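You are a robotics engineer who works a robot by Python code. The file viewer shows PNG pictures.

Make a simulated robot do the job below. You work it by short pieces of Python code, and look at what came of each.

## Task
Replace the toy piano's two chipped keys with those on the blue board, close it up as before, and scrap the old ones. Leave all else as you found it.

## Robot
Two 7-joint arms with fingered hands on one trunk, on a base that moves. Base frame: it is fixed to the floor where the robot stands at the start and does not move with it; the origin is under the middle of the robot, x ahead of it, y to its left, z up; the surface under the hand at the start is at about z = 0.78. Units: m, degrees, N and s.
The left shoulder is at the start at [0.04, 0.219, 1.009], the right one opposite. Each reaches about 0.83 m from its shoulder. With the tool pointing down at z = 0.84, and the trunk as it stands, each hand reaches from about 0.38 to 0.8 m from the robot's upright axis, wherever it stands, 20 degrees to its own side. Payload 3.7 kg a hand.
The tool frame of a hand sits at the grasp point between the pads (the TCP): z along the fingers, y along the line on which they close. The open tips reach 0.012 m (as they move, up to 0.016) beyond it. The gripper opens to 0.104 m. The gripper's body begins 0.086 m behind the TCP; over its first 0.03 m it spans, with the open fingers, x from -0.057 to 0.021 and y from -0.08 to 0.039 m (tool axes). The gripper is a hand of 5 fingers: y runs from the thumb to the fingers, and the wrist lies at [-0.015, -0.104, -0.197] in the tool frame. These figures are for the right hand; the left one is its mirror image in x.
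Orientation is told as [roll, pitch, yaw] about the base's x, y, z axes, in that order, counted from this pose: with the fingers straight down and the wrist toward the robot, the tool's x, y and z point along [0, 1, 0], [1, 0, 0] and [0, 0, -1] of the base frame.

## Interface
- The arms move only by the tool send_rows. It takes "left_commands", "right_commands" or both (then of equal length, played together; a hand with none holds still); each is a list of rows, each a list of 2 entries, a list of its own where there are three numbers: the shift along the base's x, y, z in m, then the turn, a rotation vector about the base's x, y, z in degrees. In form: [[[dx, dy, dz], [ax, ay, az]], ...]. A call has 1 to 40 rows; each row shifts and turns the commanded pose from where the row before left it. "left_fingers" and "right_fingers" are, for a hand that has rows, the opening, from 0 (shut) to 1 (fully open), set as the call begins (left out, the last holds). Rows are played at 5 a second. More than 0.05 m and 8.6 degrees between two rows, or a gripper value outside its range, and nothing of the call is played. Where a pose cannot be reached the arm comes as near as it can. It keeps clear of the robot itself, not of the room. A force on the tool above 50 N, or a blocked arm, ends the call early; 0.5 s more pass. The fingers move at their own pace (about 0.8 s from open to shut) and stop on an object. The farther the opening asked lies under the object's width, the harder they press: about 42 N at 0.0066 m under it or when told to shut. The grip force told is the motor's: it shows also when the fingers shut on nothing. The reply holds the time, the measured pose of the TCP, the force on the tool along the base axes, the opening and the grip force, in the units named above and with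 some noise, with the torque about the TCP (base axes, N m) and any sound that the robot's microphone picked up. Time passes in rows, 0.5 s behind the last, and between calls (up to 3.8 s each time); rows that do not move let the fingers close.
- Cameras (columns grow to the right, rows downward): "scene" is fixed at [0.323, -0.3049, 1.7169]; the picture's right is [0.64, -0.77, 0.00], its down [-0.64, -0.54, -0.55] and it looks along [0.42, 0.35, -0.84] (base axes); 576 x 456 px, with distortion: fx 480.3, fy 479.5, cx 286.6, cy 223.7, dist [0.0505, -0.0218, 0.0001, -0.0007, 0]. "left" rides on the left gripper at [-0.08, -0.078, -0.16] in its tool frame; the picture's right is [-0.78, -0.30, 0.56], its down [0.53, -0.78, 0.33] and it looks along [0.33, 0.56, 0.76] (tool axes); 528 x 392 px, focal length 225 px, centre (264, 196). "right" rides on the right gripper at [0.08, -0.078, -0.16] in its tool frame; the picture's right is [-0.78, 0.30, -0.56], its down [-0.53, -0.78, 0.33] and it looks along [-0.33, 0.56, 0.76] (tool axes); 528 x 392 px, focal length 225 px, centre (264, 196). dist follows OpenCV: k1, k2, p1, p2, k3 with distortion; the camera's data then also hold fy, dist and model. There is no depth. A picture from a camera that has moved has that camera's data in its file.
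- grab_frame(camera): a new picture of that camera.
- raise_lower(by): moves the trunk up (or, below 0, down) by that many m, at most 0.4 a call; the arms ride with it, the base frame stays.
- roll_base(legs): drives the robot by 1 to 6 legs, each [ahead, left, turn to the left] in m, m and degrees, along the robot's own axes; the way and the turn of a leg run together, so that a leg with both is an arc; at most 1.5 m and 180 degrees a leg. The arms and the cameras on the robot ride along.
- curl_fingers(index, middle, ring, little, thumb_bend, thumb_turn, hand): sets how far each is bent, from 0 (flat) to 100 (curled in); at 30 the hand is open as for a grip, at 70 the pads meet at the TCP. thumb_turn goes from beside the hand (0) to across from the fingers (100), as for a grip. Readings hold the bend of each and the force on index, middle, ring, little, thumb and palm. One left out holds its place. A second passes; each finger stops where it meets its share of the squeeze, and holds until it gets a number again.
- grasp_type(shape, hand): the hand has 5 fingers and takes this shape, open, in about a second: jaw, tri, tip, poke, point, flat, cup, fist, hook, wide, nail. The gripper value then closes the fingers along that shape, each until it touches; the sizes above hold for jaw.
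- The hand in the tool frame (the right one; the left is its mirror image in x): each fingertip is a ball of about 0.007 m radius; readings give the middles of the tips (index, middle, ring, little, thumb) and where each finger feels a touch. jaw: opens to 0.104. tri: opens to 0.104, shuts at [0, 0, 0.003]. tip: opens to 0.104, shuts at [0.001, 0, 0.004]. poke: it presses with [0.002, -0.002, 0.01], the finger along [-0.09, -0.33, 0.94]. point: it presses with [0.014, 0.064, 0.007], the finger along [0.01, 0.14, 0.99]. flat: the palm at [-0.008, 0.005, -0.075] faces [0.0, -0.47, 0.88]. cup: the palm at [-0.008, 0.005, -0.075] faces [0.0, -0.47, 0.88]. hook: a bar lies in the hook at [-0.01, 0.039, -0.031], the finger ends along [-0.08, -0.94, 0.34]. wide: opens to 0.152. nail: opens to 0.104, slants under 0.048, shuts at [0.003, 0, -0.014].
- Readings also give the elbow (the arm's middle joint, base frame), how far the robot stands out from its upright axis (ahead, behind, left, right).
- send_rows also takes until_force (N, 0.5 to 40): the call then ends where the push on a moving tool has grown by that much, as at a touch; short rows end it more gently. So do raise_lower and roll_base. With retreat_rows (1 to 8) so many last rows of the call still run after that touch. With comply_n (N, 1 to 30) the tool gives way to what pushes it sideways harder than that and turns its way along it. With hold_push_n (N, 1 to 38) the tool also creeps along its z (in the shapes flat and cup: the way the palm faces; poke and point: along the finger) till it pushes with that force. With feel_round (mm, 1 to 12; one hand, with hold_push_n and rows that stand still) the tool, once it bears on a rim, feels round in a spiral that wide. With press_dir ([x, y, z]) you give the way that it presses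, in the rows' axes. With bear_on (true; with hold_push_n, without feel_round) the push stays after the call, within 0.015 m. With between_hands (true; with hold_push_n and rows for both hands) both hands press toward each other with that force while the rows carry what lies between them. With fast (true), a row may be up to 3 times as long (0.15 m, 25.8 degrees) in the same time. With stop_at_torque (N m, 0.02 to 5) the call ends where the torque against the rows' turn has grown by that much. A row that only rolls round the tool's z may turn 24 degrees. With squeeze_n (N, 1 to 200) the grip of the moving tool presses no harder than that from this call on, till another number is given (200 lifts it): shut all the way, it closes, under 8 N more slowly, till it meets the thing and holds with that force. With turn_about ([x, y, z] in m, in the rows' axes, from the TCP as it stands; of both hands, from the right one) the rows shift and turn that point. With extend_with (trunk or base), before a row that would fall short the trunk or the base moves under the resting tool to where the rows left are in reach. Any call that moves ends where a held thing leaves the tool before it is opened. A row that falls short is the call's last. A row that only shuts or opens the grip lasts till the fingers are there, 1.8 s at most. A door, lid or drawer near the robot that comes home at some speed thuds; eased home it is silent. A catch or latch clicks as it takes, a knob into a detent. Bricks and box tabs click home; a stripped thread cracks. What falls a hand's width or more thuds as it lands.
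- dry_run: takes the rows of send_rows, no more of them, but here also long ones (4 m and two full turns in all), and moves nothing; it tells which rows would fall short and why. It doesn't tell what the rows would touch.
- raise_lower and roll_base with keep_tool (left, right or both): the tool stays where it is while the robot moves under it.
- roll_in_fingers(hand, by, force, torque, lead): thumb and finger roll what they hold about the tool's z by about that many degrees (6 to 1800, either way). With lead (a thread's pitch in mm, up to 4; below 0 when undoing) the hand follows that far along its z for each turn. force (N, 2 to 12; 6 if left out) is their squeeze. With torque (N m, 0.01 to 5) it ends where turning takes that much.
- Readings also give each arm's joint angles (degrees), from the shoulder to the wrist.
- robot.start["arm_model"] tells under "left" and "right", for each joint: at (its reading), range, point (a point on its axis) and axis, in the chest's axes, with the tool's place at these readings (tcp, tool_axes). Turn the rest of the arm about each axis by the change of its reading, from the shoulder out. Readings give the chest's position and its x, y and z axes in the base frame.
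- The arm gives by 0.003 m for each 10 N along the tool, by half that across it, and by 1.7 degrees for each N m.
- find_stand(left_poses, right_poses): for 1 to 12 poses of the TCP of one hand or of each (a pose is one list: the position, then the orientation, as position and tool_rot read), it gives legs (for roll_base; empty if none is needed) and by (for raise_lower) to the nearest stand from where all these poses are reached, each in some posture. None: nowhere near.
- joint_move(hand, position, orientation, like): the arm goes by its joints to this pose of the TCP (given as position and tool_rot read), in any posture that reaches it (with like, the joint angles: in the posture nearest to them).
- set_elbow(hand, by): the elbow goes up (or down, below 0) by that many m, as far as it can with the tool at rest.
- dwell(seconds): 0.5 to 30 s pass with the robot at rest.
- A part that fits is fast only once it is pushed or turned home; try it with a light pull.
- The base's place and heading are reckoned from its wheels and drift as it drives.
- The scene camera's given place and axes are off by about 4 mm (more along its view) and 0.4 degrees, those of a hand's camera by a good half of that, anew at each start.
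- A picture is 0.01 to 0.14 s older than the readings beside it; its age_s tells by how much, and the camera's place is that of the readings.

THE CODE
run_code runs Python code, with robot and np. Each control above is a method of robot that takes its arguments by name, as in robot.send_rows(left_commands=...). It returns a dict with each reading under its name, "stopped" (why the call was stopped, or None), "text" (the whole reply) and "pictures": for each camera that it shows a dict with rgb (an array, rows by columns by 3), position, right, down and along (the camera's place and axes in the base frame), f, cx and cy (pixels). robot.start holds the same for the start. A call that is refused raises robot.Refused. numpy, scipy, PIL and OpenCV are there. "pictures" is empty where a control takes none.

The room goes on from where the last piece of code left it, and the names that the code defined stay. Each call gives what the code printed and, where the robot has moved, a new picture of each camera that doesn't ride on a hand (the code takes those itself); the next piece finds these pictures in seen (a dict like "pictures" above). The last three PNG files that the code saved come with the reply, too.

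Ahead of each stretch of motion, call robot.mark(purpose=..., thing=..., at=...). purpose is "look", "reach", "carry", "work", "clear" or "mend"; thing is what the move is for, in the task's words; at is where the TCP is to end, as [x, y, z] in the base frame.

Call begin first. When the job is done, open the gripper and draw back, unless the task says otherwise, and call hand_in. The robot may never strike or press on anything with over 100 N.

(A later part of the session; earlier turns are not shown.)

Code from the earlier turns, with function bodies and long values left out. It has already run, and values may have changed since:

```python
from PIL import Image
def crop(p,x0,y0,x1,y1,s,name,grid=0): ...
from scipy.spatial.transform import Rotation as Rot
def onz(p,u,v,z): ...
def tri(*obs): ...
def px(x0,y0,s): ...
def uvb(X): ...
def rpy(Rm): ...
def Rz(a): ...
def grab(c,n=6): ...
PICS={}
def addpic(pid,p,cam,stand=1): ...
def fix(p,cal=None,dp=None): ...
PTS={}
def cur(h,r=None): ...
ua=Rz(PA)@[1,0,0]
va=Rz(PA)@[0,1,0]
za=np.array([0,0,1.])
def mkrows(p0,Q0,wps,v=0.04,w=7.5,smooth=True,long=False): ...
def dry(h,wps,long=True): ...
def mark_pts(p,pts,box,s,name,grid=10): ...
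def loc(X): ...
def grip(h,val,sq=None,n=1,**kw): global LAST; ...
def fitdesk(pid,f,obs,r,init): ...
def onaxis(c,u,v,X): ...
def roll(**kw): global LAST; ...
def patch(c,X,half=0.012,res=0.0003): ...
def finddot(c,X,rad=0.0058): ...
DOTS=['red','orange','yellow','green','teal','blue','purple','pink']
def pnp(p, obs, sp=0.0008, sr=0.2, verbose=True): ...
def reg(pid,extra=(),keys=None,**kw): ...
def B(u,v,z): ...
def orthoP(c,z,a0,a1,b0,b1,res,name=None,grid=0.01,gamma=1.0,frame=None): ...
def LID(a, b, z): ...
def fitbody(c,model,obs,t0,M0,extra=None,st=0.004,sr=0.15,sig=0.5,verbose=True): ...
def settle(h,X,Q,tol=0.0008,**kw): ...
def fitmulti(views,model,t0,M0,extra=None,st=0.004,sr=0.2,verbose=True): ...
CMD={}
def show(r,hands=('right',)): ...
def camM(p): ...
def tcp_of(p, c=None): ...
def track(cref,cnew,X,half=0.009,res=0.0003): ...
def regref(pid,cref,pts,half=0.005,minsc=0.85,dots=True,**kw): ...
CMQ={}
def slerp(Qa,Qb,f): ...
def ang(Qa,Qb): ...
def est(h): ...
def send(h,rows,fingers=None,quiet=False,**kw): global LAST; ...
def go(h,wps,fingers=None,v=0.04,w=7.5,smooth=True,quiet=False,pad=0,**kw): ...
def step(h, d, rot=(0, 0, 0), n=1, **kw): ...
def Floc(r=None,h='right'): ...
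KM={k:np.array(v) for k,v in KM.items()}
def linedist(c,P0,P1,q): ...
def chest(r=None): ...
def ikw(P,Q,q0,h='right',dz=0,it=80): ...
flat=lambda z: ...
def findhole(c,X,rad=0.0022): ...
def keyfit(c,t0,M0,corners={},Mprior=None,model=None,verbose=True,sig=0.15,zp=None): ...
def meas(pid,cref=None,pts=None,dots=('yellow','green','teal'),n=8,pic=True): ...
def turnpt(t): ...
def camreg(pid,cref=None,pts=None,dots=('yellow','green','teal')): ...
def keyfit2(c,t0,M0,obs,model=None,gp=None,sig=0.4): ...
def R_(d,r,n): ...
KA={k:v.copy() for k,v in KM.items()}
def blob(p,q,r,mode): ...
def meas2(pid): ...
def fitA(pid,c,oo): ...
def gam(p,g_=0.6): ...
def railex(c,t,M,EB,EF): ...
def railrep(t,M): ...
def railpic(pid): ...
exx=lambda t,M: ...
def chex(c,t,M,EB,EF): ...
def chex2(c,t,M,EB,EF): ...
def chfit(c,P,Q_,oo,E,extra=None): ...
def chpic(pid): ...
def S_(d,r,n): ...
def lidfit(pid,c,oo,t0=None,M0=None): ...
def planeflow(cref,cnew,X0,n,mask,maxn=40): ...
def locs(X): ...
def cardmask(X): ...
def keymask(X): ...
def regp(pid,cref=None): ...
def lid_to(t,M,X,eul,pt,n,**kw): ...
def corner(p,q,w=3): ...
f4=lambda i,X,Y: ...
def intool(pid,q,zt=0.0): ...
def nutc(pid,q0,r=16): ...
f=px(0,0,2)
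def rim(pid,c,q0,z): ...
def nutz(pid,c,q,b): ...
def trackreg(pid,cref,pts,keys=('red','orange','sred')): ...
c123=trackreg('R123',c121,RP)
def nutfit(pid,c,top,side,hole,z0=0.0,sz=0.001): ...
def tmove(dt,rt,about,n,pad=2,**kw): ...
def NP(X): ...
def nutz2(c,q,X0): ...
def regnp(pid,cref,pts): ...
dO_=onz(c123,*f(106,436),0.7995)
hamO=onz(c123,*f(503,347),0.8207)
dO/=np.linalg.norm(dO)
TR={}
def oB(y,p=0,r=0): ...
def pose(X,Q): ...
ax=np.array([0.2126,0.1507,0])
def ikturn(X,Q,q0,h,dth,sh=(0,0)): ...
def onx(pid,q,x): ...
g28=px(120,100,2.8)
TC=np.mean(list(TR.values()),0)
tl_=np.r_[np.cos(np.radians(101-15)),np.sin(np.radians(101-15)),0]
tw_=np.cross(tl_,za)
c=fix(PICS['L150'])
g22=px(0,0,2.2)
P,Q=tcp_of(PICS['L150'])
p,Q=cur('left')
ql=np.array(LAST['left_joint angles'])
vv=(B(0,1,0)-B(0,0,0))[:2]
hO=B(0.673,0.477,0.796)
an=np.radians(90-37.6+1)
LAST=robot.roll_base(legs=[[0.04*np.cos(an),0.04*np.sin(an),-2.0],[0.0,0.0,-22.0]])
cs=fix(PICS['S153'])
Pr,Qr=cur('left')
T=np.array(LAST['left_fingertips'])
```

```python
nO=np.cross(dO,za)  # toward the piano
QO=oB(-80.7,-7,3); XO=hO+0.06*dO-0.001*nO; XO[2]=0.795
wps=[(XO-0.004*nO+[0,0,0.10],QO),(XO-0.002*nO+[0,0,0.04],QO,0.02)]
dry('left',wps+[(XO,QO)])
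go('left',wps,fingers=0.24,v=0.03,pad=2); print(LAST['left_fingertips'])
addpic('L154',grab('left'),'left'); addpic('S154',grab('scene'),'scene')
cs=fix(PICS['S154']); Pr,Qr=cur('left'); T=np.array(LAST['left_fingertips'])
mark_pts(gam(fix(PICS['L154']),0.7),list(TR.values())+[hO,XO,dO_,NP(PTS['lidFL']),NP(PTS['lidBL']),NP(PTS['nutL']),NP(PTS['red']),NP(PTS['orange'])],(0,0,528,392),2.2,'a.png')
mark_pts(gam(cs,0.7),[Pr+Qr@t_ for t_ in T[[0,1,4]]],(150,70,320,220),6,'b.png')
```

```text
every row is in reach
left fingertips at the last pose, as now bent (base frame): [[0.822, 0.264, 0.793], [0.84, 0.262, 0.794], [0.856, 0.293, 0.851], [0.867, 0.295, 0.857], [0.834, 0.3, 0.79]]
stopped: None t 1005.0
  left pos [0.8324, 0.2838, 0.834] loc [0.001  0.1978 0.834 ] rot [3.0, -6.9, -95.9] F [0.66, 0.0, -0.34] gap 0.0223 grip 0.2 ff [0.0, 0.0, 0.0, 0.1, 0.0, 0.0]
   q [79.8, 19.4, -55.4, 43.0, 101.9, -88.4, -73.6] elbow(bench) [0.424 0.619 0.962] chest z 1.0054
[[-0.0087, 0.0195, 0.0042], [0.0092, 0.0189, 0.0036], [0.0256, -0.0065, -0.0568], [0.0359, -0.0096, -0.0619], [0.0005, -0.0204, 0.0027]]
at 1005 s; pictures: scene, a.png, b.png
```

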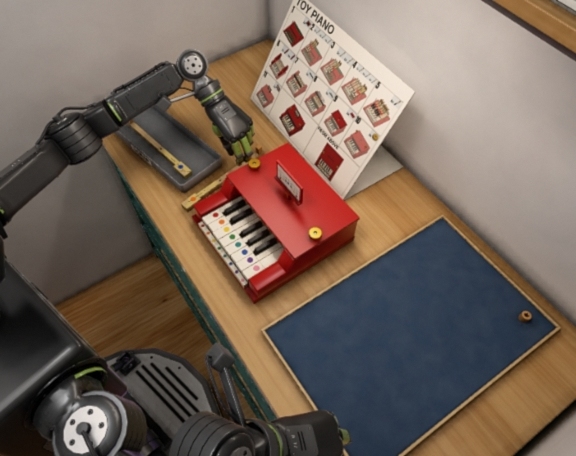

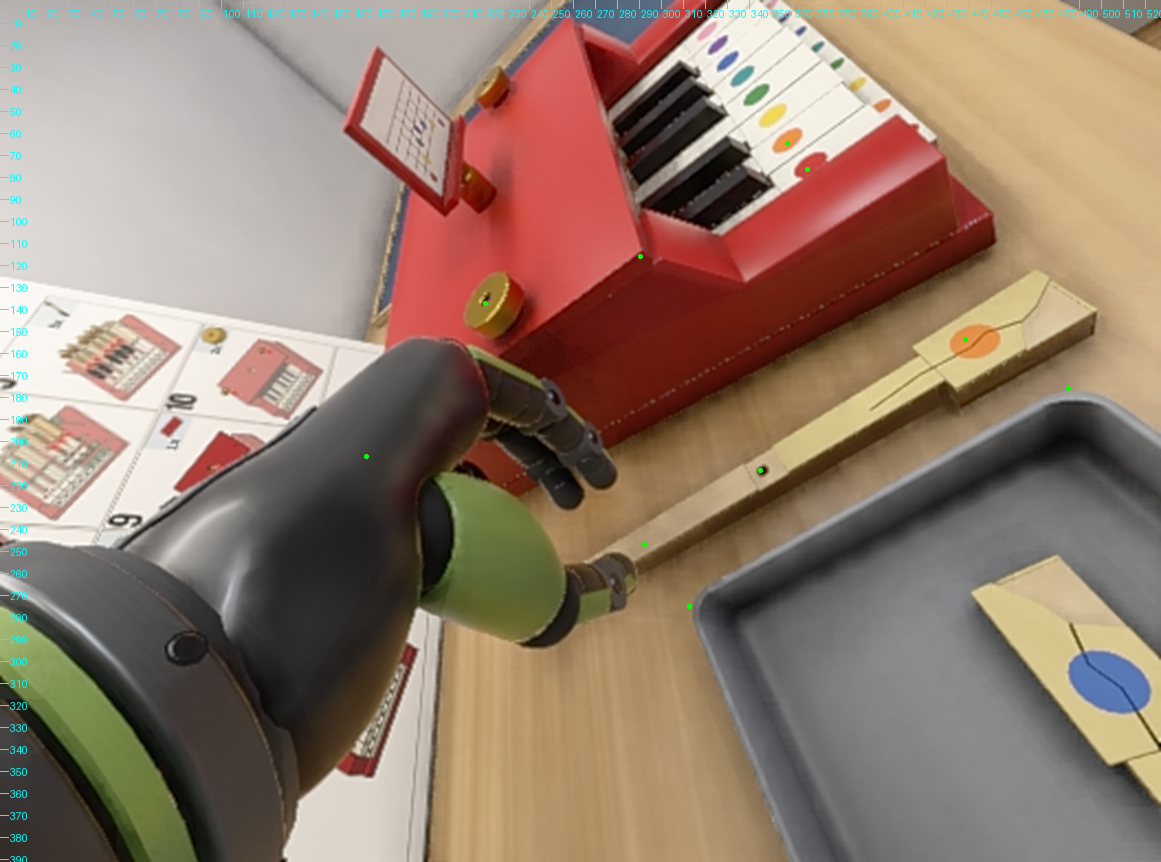

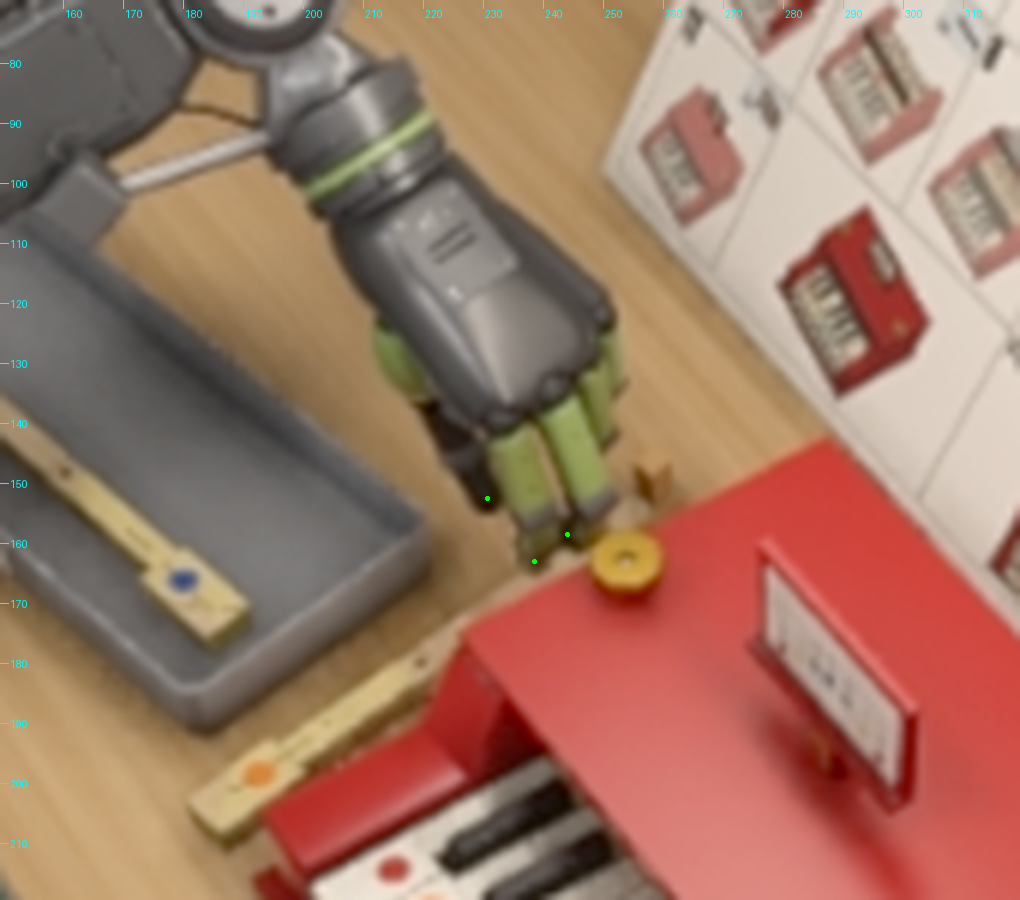

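```python
c=fix(PICS['L154']); P,Q=tcp_of(PICS['L154']); print(loc(P),loc(cur('left')[0]),loc(est('left')[0]))
orthoP(gam(c,0.8),0.796,-0.11,0.03,0.12,0.26,0.00016,'a.png',grid=0.01)
print('hole',loc(onz(c,*g22(762,470),0.796)),'lidFL',loc(onz(c,*g22(642,252),0.875)))
for t_ in T[[0,1,4]]: print(loc(P+Q@t_))
```

```text
[-0.0006  0.1993  0.8358] [0.001  0.1978 0.834 ] [0.0018 0.198  0.8348]
hole [-0.0576  0.1872  0.796 ] lidFL [-0.0653  0.1325  0.875 ]
[-0.0066  0.1785  0.8335]
[0.011  0.1815 0.835 ]
[-0.0024  0.2192  0.8307]
at 1005 s; pictures: a.png
```

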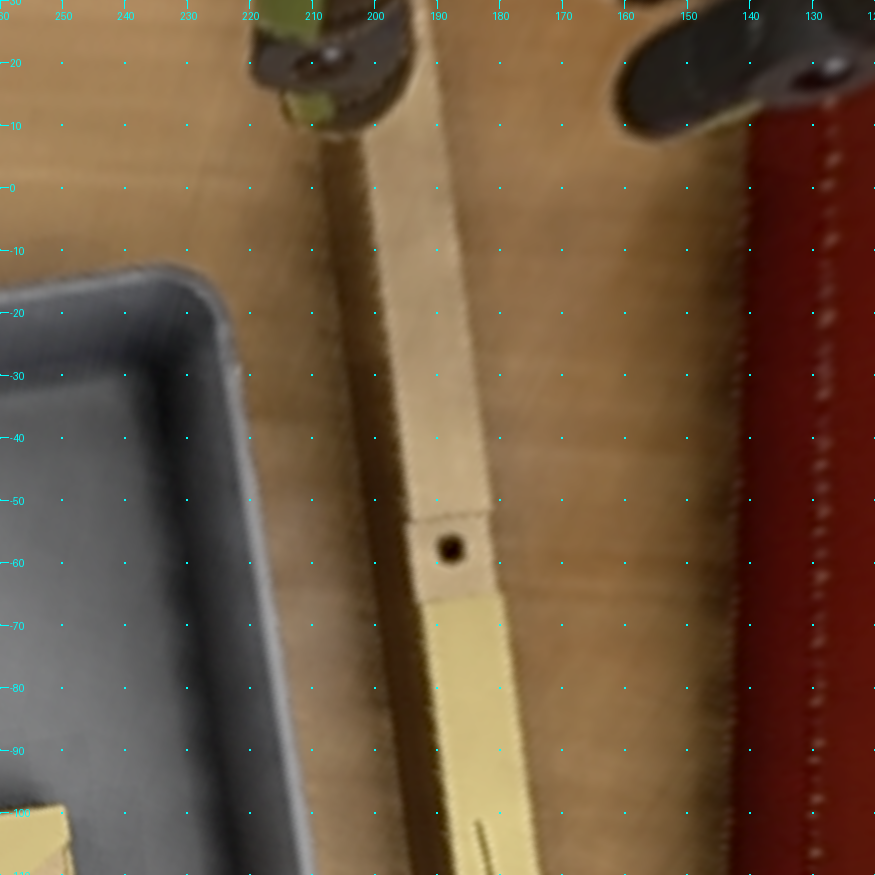

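```python
send('left',S_([-0.001,-0.004,-0.032],[0,0,0],5))
send('left',R_([0,0,-0.008],[0,0,0],4),until_force=3)
grip('left',0,sq=10); print(Floc(h='left'))
tch=LAST['left_touch']
addpic('L155',grab('left'),'left'); crop(gam(PICS['L155'],0.7),120,100,528,392,2.8,'a.png',10)
if tch[0] and tch[1] and tch[4] and max(tch[0][2],tch[1][2])<0.0065:
    robot.mark(purpose='carry',thing='old orange key',at=[float(x) for x in TC+0.02*tw_+0.04*tl_-[0,0,0.015]])
    send('left',S_([0,0.002,0.05],[0,0,0],6))
    addpic('L156',grab('left'),'left'); crop(gam(PICS['L156'],0.7),120,100,528,392,2.8,'b.png',10)
    addpic('S156',grab('scene'),'scene'); crop(PICS['S156'],150,70,320,220,6,'c.png',10)
```

```text
stopped: None t 1006.5
  left pos [0.8306, 0.2806, 0.804] loc [-0.0001  0.1943  0.804 ] rot [3.0, -6.9, -95.8] F [0.0, -0.7, 0.0] gap 0.0223 grip 0.1 ff [0.0, 0.0, 0.0, 0.0, 0.0, 0.0]
   q [76.4, 19.4, -55.3, 43.9, 100.9, -86.0, -75.0] elbow(bench) [0.423 0.618 0.945] chest z 1.0054
stopped: None t 1007.6
  left pos [0.8306, 0.28, 0.7956] loc [0.0001 0.1937 0.7956] rot [3.0, -6.9, -95.9] F [0.9, -0.3, -1.7] gap 0.0223 grip 0.0 ff [0.0, 0.0, 0.0, 0.1, 0.0, 0.0]
   q [75.6, 19.3, -55.2, 43.8, 100.6, -85.6, -75.6] elbow(bench) [0.425 0.622 0.941] chest z 1.0054
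stopped: None t 1009.1
  left pos [0.8306, 0.2802, 0.7955] loc [0.     0.1939 0.7955] rot [2.9, -6.9, -95.8] F [0.11, 0.06, 0.03] gap 0.0073 grip 9.9 ff [5.3, 4.4, 0.1, 0.0, 9.9, 0.0]
   q [75.6, 19.4, -55.2, 43.8, 100.6, -85.6, -75.5] elbow(bench) [0.425 0.622 0.941] chest z 1.0054
   touch [[-0.0082, 0.0079, 0.0042], [0.0078, 0.0079, 0.0033], None, None, [-0.001, -0.0068, 0.0041]]
   tips [[-0.0082, 0.0117, 0.0043], [0.0082, 0.0131, 0.0047], [0.0252, -0.0073, -0.0607], [0.0369, -0.0062, -0.0668], [-0.0001, -0.0108, 0.0039]]
[0.09 0.08 0.03]
stopped: None t 1010.8
  left pos [0.8322, 0.2837, 0.8448] loc [0.0008 0.1976 0.8448] rot [3.0, -7.0, -95.8] F [-0.9, 0.7, -0.4] gap 0.0073 grip 10.4 ff [5.3, 4.6, 0.0, 0.0, 9.8, 0.0]
   q [80.2, 19.2, -53.8, 43.4, 100.7, -89.5, -72.6] elbow(bench) [0.429 0.618 0.967] chest z 1.0054
   touch [[-0.0083, 0.007, 0.0049], [0.0077, 0.0075, 0.0033], None, None, [-0.0003, -0.0061, 0.0041]]
at 1011 s; pictures: scene, a.png, b.png, c.png
```

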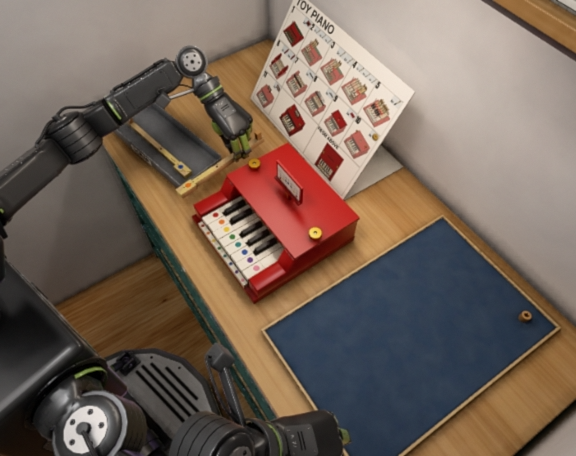

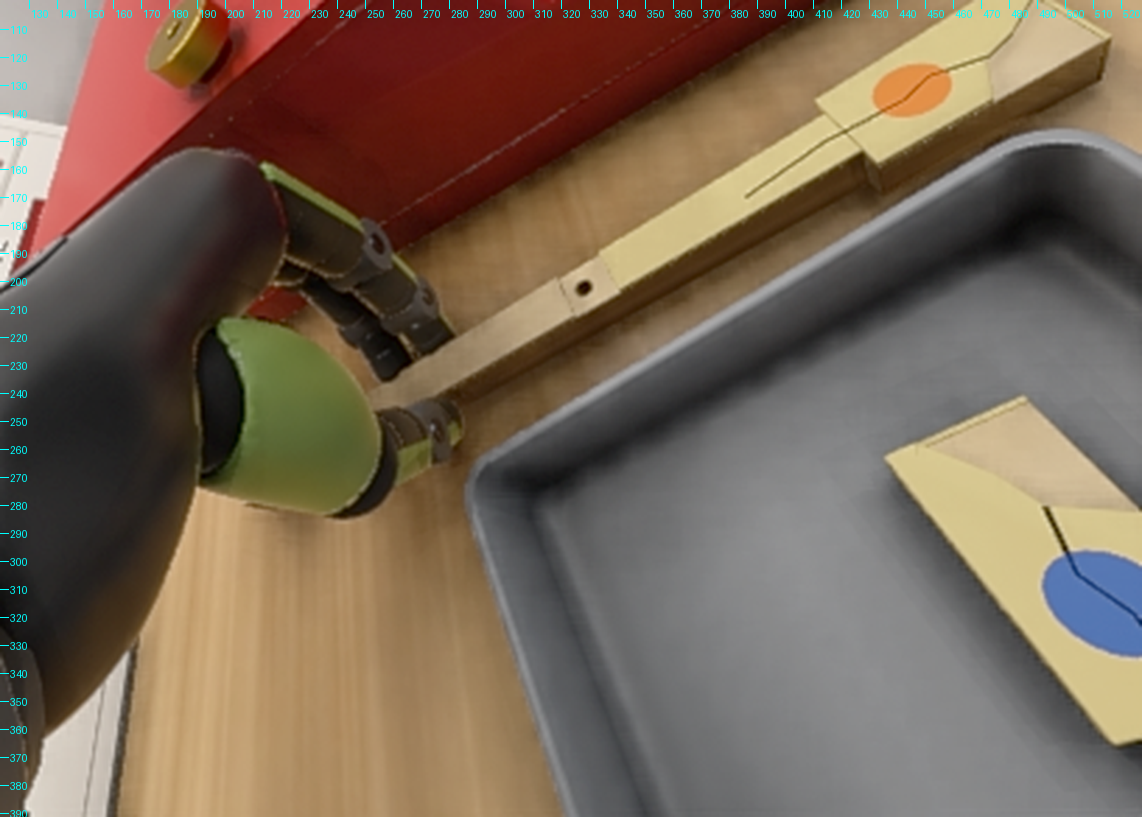

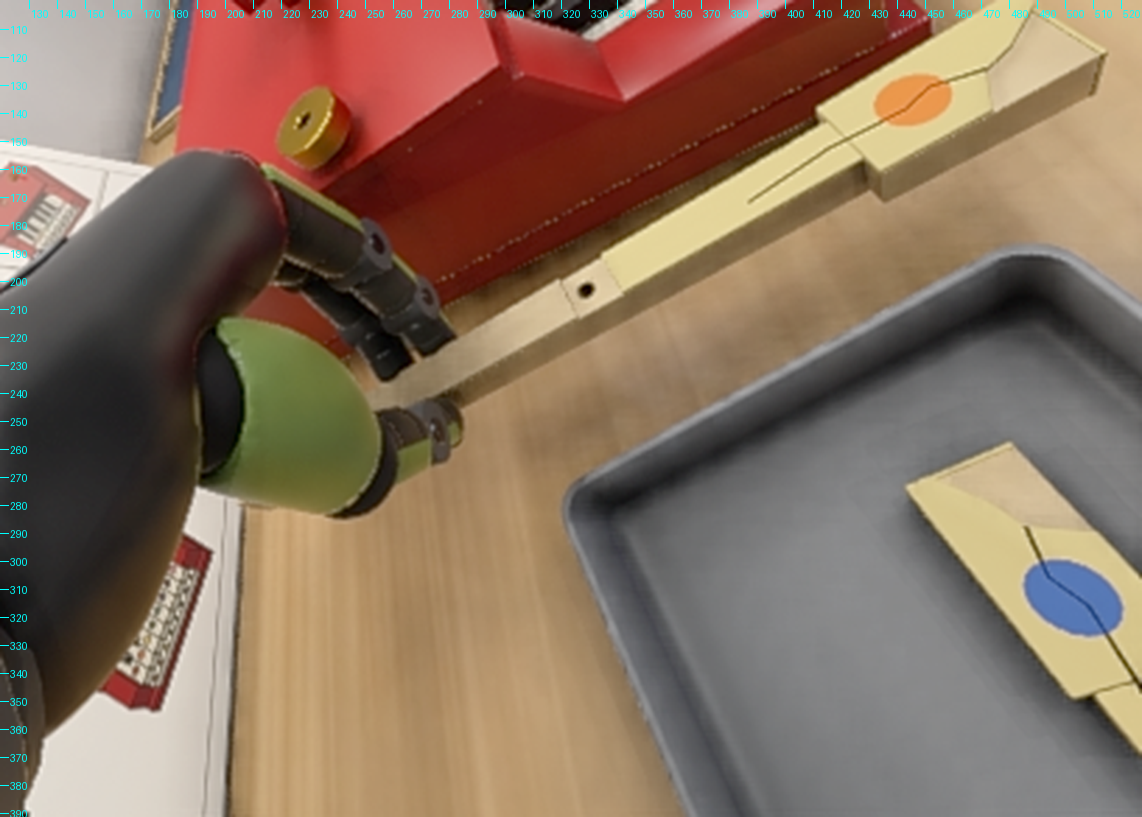

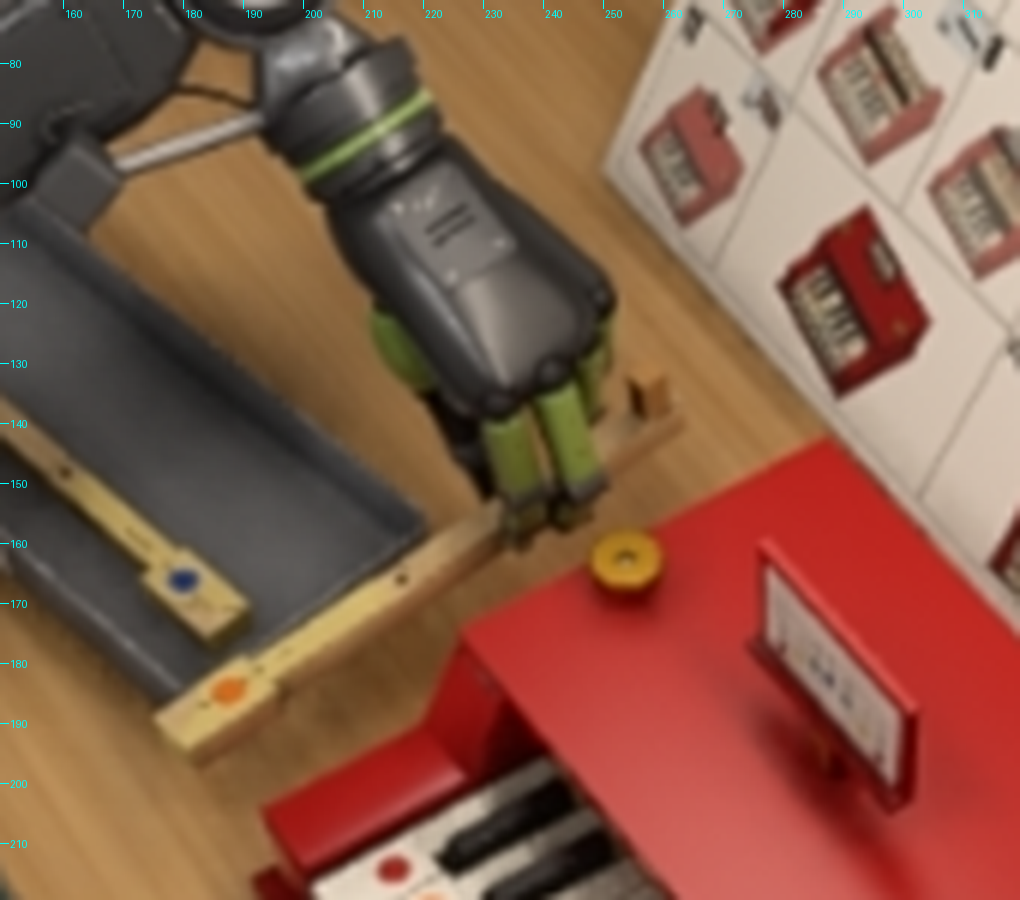

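```python
c=fix(PICS['L156']); cs=fix(PICS['S156']); P,Q=tcp_of(PICS['L156']); g6b=px(150,70,6)
KD={k:np.array(v,float)*[1,-1,1] for k,v in KA.items()}
ol={'hole':g28(586,290),'dot':g28(912,100),'hfl':g28(1106,52),'hrl':g28(880,167),'hrr':g28(817,110)}
os_={'hole':g6b(402,579),'dot':g6b(229,691),'ham':g6b(648,380)}
M0=np.stack([dO,np.cross(za,dO),za],1); t0=P-0.058*dO
to_,Mo_=fitmulti([(c,{k:np.array(v) for k,v in ol.items()},0.6),(cs,{k:np.array(v) for k,v in os_.items()},1.2)],KM,t0,M0,st=0.004,sr=0.1)
eu=Rot.from_matrix(Rz(15)@Mo_).as_euler('xyz',degrees=True); print(eu,Q.T@(to_-P))
cS=fix(PICS['S152']); g5b=px(60,50,5)
for q,z in (((503,492),0.799),((603,583),0.799),((343,333),0.820)):
    X=onz(cS,*g5b(*q),z)-TC; print('blue in tray',round(X@tw_,4),round(X@tl_,4))
p,Q=cur('left')
Qrel=Rz(101-eu[2])@Q
QT=Rot.from_rotvec(tw_*np.radians(eu[1])).as_matrix()@Qrel   # level the key
print((QT@Q.T@Mo_)[:,0], rpy(QT))
XT=TC+0.019*tw_+0.040*tl_; XT[2]=0.799; print(uvb(XT))
wps=[(p+0.045*(-nO)+[0,0,0.03],slerp(Q,QT,0.08)),(XT-0.01*tl_+[0,0,0.075],QT),(XT+[0,0,0.045],QT,0.02)]
cp,CR=chest(); print(ikw(XT,QT,np.array(LAST['left_joint angles']),'left')[:3],uvb(ikw(XT,QT,np.array(LAST['left_joint angles']),'left')[3]))
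dry('left',wps+[(XT,QT)]);
```

```text
res/sig [ 0.4 -2.  -0.5  1.4  0.4 -2.   0.1  2.6 -0.6 -0.  -0.4  0.2  0.1  0.9 -0.5 -1.   0.2  0.2 -0.5 -0.  -0.5 -0.3] 
 origin [-0.058   0.1904  0.8445] rot [ 0.1  -2.71  5.35] sd [0.4 0.7 1. ] [2.3 0.9 0.4]
[ 0.0964 -2.7058  7.546 ] [-0.0574 -0.0005 -0.001 ]
blue in tray -0.0194 -0.0178
blue in tray -0.0216 -0.0993
blue in tray -0.0186 0.1078
[0.0698 0.9976 0.    ] [ 0.2755 -6.9141 -2.0159]
[0.628 0.71  0.799]
(array([ 59.9476,  64.9665, -55.6385, 100.328 ,  55.3676, -61.1883,  34.6827]), np.float64(1.5914366499258825e-16), np.float64(43.67198594395532)) [0.217 0.763 0.942]
every row is in reach
left fingertips at the last pose, as now bent (base frame): [[0.801, 0.513, 0.797], [0.803, 0.53, 0.797], [0.778, 0.547, 0.865], [0.777, 0.559, 0.869], [0.779, 0.522, 0.795]]
at 1011 s; pictures: scene
```

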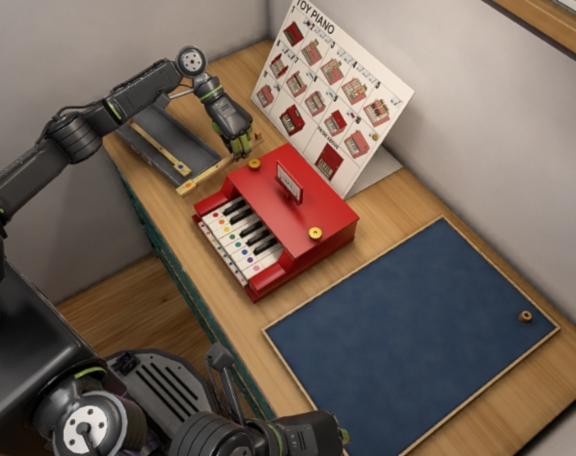

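```python
go('left',wps,v=0.03,w=6.5,pad=2)
addpic('L157',grab('left'),'left'); addpic('S157',grab('scene'),'scene')
mark_pts(gam(fix(PICS['L157']),0.7),list(TR.values()),(0,0,528,392),2.2,'a.png'); crop(PICS['S157'],60,50,260,230,5,'b.png',10)
```

```text
stopped: None t 1015.6
  left pos [0.7907, 0.5224, 0.8427] loc [-0.0926  0.4212  0.8427] rot [0.4, -7.0, -2.1] F [-0.06, -0.08, -0.55] gap 0.0085 grip 10.4 ff [5.4, 4.1, 0.0, 0.1, 9.7, 0.0]
   q [66.2, 65.2, -55.6, 101.1, 59.0, -66.6, 33.4] elbow(bench) [0.223 0.767 0.961] chest z 1.0078
   touch [[-0.0088, 0.0073, 0.0036], [0.0088, 0.0069, 0.0036], None, None, [0.0004, -0.005, 0.0028]]
at 1016 s; pictures: scene, a.png, b.png
```

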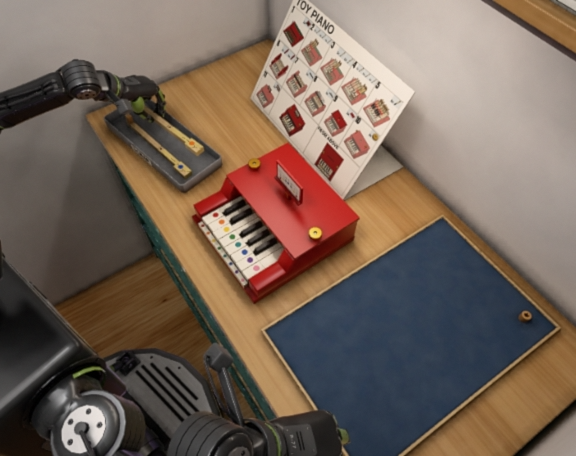

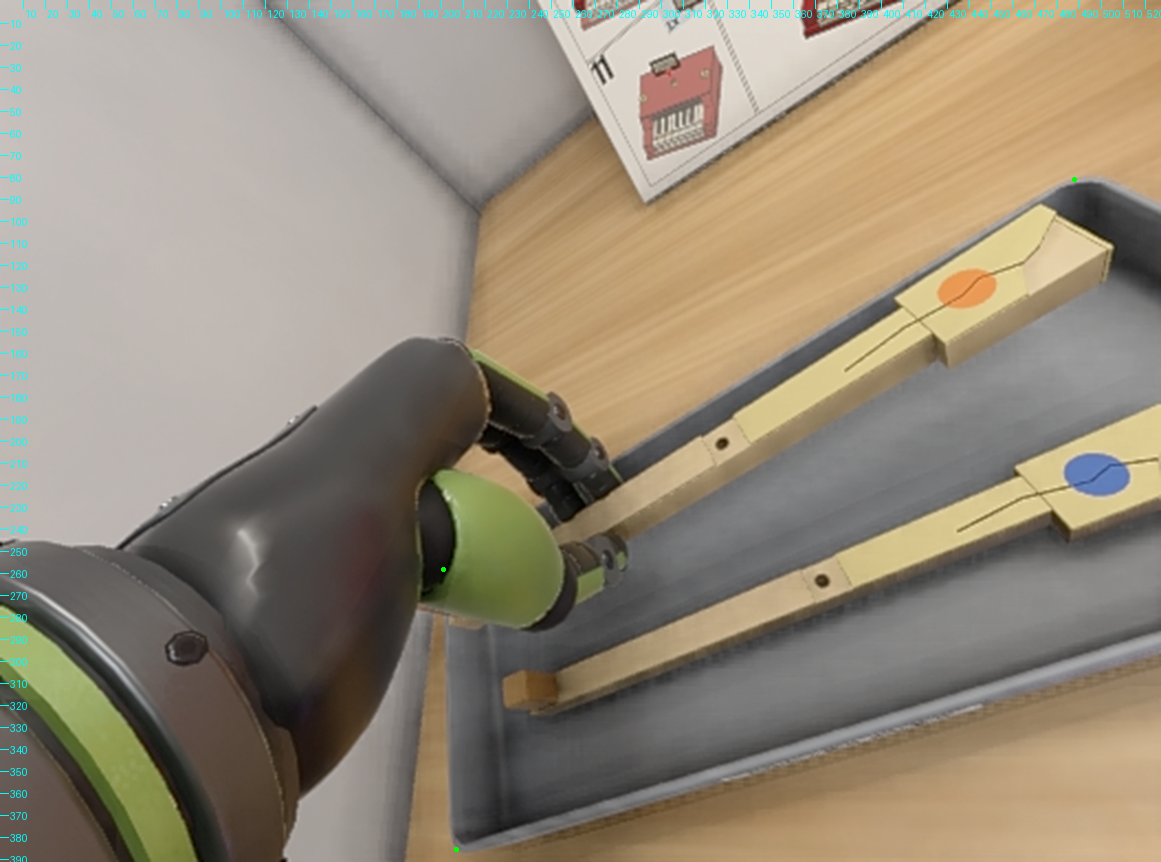

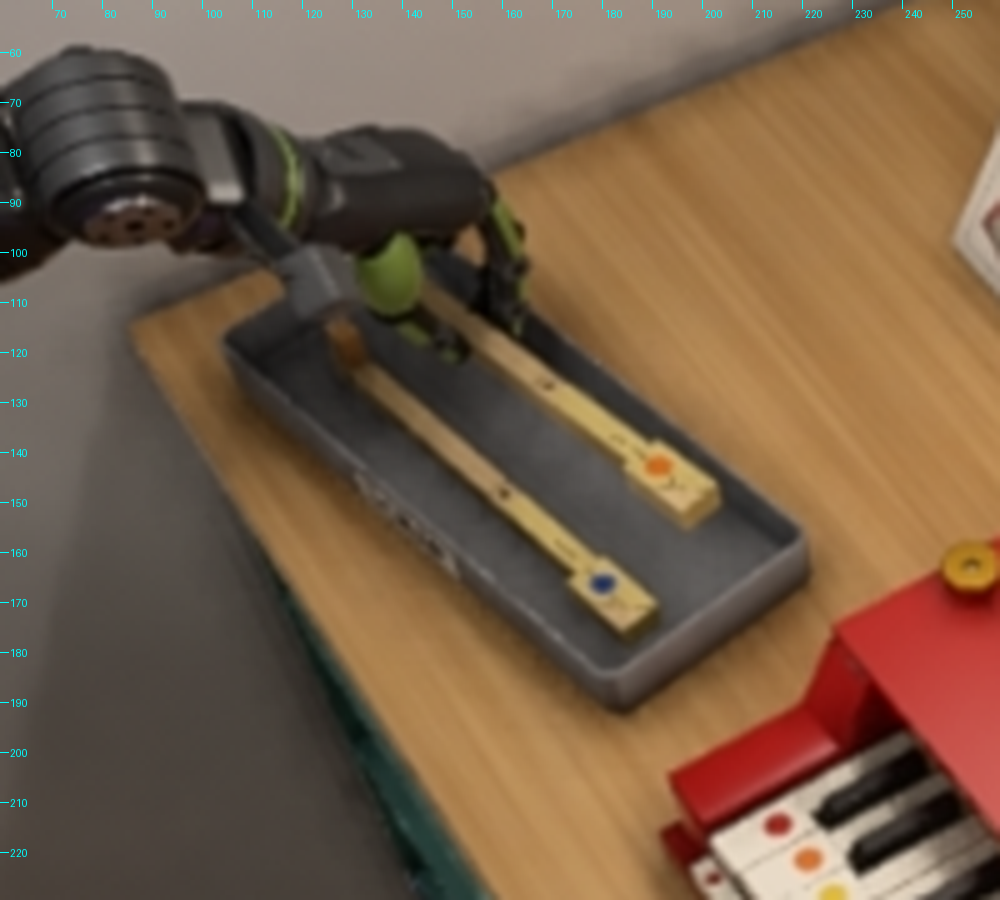

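```python
c=fix(PICS['L157']); P,Q=tcp_of(PICS['L157'])
for nm,q,z in (('back',(700,415),0.814),('back',(850,322),0.814),('blue hole',(822,580),0.799),('blue edge',(680,620),0.799),('front',(800,750),0.814),('farend',(450,700),0.814),('or hole',(722,443),P[2]),('or dot',(968,288),P[2]-0.001)):
    X=onz(c,*g22(*q),z)-TC; print(nm,round(X@tw_,4),round(X@tl_,4))
print('tcp',(P-TC)@tw_,(P-TC)@tl_,P[2])
```

```text
back 0.0597 -0.0105
back 0.0604 -0.0788
blue hole -0.019 -0.0208
blue edge -0.0118 0.0355
front -0.0642 0.006
farend -0.0073 0.1544
or hole 0.0219 -0.0189
or dot 0.0266 -0.1019
tcp 0.01894824784039897 0.03790253303445487 0.8440921668988284
at 1016 s; pictures: none, as the robot has not moved
```

```python
d=-0.001*tw_
send('left',S_([d@ua,d@va,-0.036],[0,0,0],5))
send('left',R_([0,0,-0.012],[0,0,0],6),until_force=2.0); print(Floc(h='left'))
addpic('L158',grab('left'),'left'); crop(gam(PICS['L158'],0.7),120,100,528,392,2.8,'a.png',10)
```

```text
stopped: None t 1017.0
  left pos [0.7887, 0.5235, 0.8086] loc [-0.0947  0.4218  0.8086] rot [0.5, -7.0, -2.1] F [0.5, 0.8, -0.1] gap 0.0084 grip 10.1 ff [5.0, 4.5, 0.0, 0.0, 9.5, 0.0]
   q [61.7, 65.6, -56.7, 101.6, 55.9, -62.1, 35.3] elbow(bench) [0.22  0.766 0.95 ] chest z 1.0078
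   touch [[-0.0076, 0.0073, 0.0041], [0.0103, 0.0065, 0.0027], None, None, [0.0013, -0.0059, 0.0042]]
stopped: stopped in row 6 (left hand): the force on the tool changed by as much as was asked; the commanded pose now lies on the row's line, as far along as the tool got t 1018.8
  left pos [0.7884, 0.5232, 0.7985] loc [-0.095   0.4215  0.7985] rot [0.5, -7.0, -2.1] F [0.9, 0.5, 1.5] gap 0.0084 grip 9.9 ff [5.2, 4.8, 0.1, 0.0, 9.8, 0.1]
   q [60.5, 65.7, -56.9, 101.5, 55.0, -60.8, 35.7] elbow(bench) [0.213 0.766 0.946] chest z 1.0078
   touch [[-0.0079, 0.0072, 0.0044], [0.011, 0.0076, 0.0031], None, None, [0.0013, -0.0064, 0.0028]]
[0.77 0.69 1.5 ]
at 1019 s; pictures: scene, a.png
```

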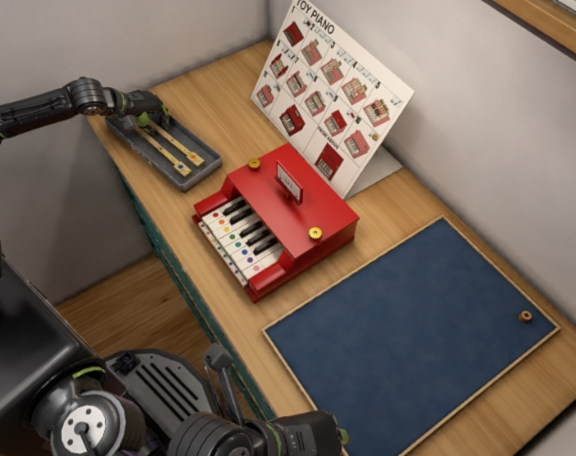

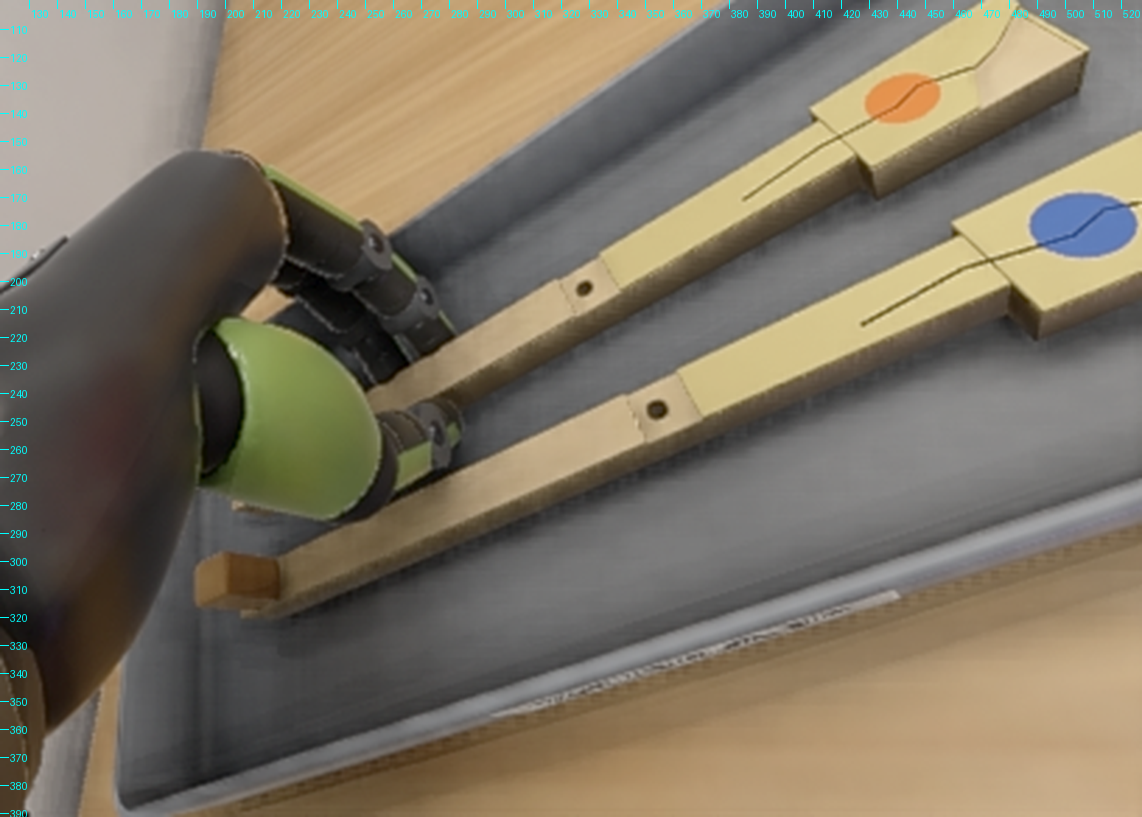

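```python
p,Q=cur('left'); Xe=B(0.57,0.61,0.99)
robot.mark(purpose='clear',thing='old orange key',at=[float(x) for x in Xe])
grip('left',0.19)
go('left',[(p+[0,0,0.02],Q,0.008),(p+[0,0,0.075],Q,0.025)],smooth=False)
rows=mkrows(*est('left'),[(p+[0,0,0.11]-0.01*tl_,Q),(Xe,oB(5,-3,0))],0.03,7.5,True)
LAST=robot.send_rows(left_commands=rows,right_commands=[[[0,0,0],[0,0,0]]]*len(rows),left_fingers=1.0,right_fingers=1.0); show(LAST,('left','right'))
addpic('S159',grab('scene',10),'scene'); addpic('L159',grab('left'),'left'); addpic('R159',grab('right'),'right')
crop(PICS['S159'],80,60,400,330,3.6,'a.png'); crop(PICS['S0'],80,60,400,330,3.6,'b.png'); crop(gam(PICS['L159'],0.8),0,0,528,392,2.2,'c.png')
```

```text
stopped: None t 1020.1
  left pos [0.7885, 0.5231, 0.7982] loc [-0.0949  0.4214  0.7982] rot [0.4, -7.0, -2.1] F [0.21, 0.27, 0.79] gap 0.0195 grip 0.1 ff [0.1, 0.0, 0.0, 0.0, 0.5, 0.0]
   q [60.5, 65.7, -56.9, 101.4, 55.1, -60.7, 35.7] elbow(bench) [0.213 0.766 0.946] chest z 1.0078
   touch [None, None, None, None, [-0.0023, -0.0235, 0.0091]]
   tips [[-0.0088, 0.0164, 0.0041], [0.0088, 0.0162, 0.0041], [0.0247, -0.0047, -0.0631], [0.0371, -0.0048, -0.069], [0.0003, -0.0178, 0.0024]]
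stopped: None t 1022.2
  left pos [0.7872, 0.5243, 0.8727] loc [-0.0964  0.4223  0.8727] rot [0.4, -7.0, -2.1] F [-0.9, 0.5, 0.3] gap 0.0202 grip 0.1 ff [0.0, 0.1, 0.1, 0.1, 0.0, 0.1]
   q [68.5, 64.6, -52.9, 101.0, 60.9, -71.0, 31.8] elbow(bench) [0.226 0.764 0.963] chest z 1.0078
stopped: None t 1024.1
  left pos [0.7073, 0.4402, 0.9913] loc [-0.1557  0.3226  0.9913] rot [0.2, -2.9, -9.7] F [0.1, -0.2, 0.6] gap 0.0984 grip 0.0 ff [0.0, 0.0, 0.0, 0.0, 0.1, 0.1]
   q [86.5, 58.4, -49.5, 110.7, 74.7, -95.4, 37.1] elbow(bench) [0.264 0.76  1.006] chest z 1.0057
  right pos [0.4207, -0.2535, 0.9998] loc [-0.2815 -0.4174  0.9998] rot [0.1, -0.2, -36.5] F [0.0, 0.2, -0.5] gap 0.0973 grip 0.1 ff [0.0, 0.0, 0.0, 0.1, 0.0, 0.0]
   q [96.8, 111.1, -40.5, 136.1, 96.6, -110.8, 55.3] elbow(bench) [ 0.224 -0.284  1.007] chest z 1.0057
at 1030 s; pictures: scene, a.png, b.png, c.png
```

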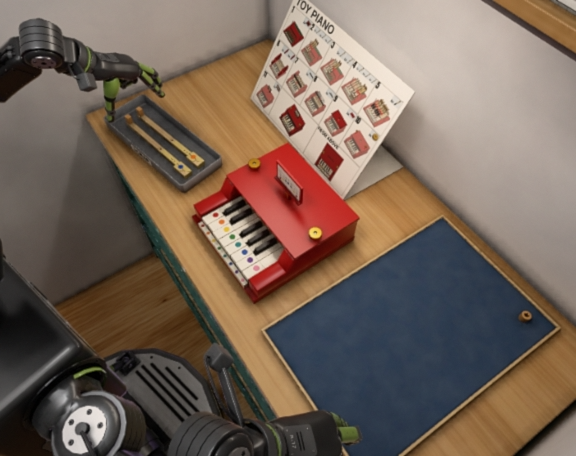

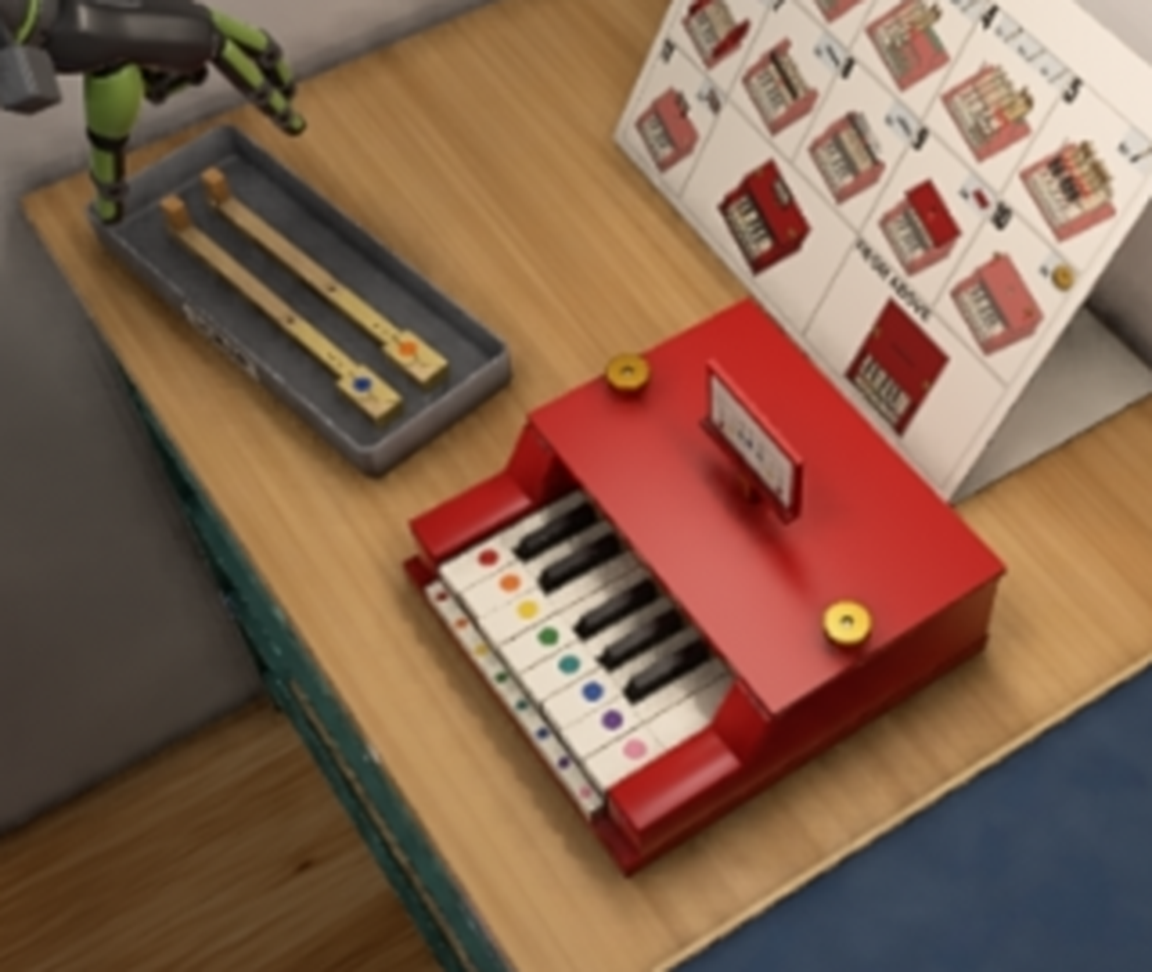

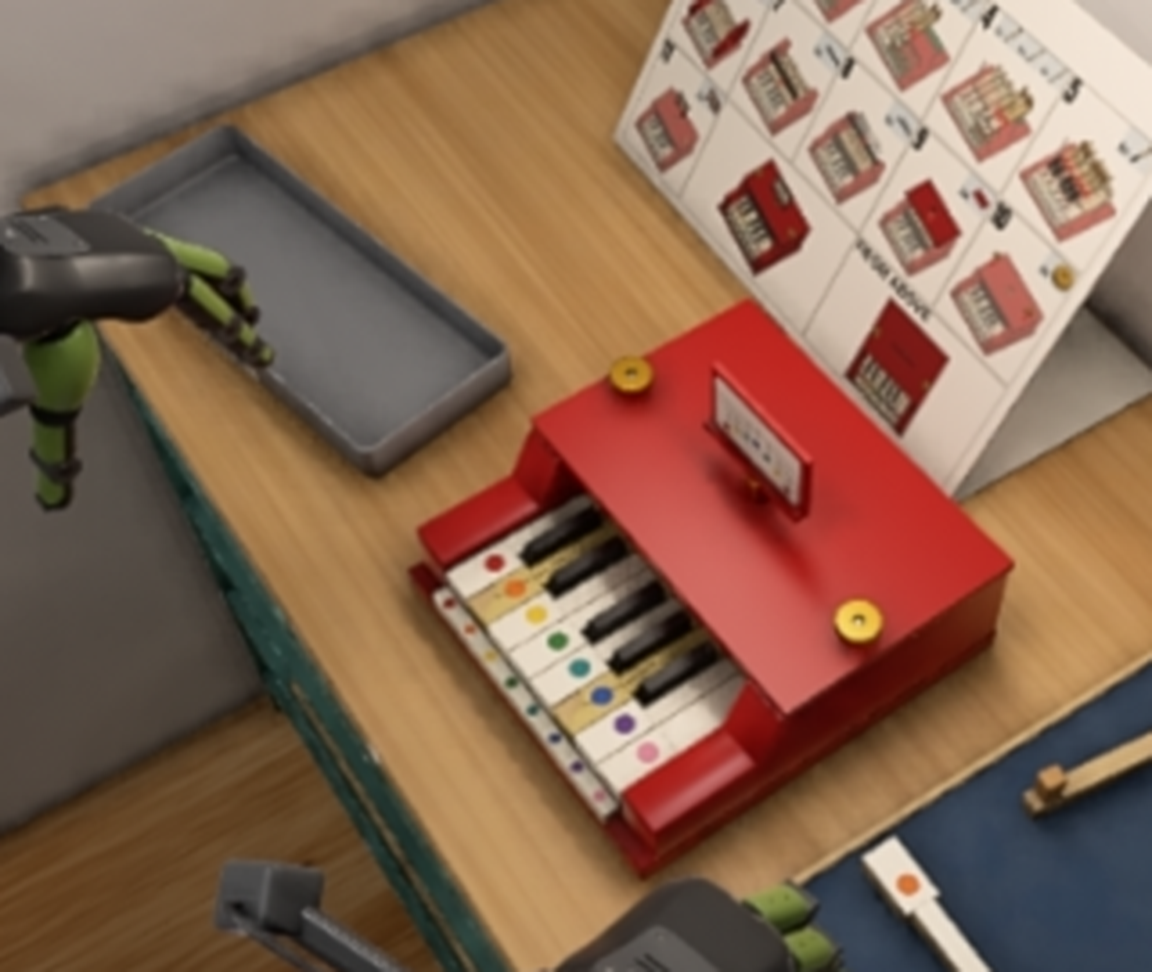

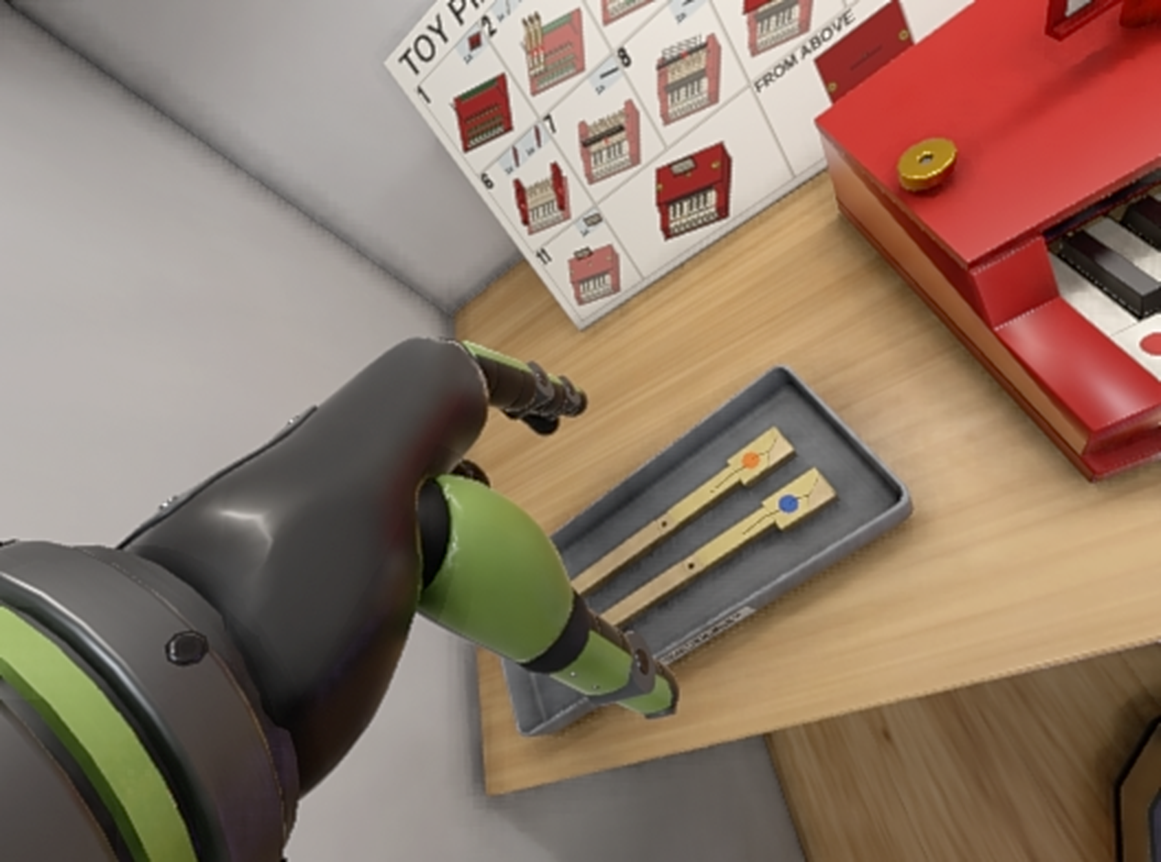

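```python
a=PICS['S0']['rgb'].astype(float); b=PICS['S159']['rgb'].astype(float)
d=np.clip(np.abs(a-b).max(-1)*4,0,255).astype(np.uint8)
Image.fromarray(d).resize((1152,912),Image.LANCZOS).save('a.png'); crop(PICS['S159'],0,0,576,456,2,'b.png')
cs=fix(PICS['S159'])
for k in DOTS:
    q=finddot(cs,NP(PTS[k])); print(k,None if q is None else ((onz(cs,*q,0.8269)-NP(PTS[k]))*1e3).round(1))
```

```text
red [-0.1 -0.1  0.1]
orange [ 1.  -0.8  0.1]
yellow [-0.2  0.3  0.1]
green [-0.1  0.3  0. ]
teal [-0.3  0.1 -0.1]
blue [ 0.9 -0.4  0. ]
purple [ 0.2  0.8 -0.1]
pink [ 0.2  0.3 -0. ]
at 1030 s; pictures: a.png, b.png
```

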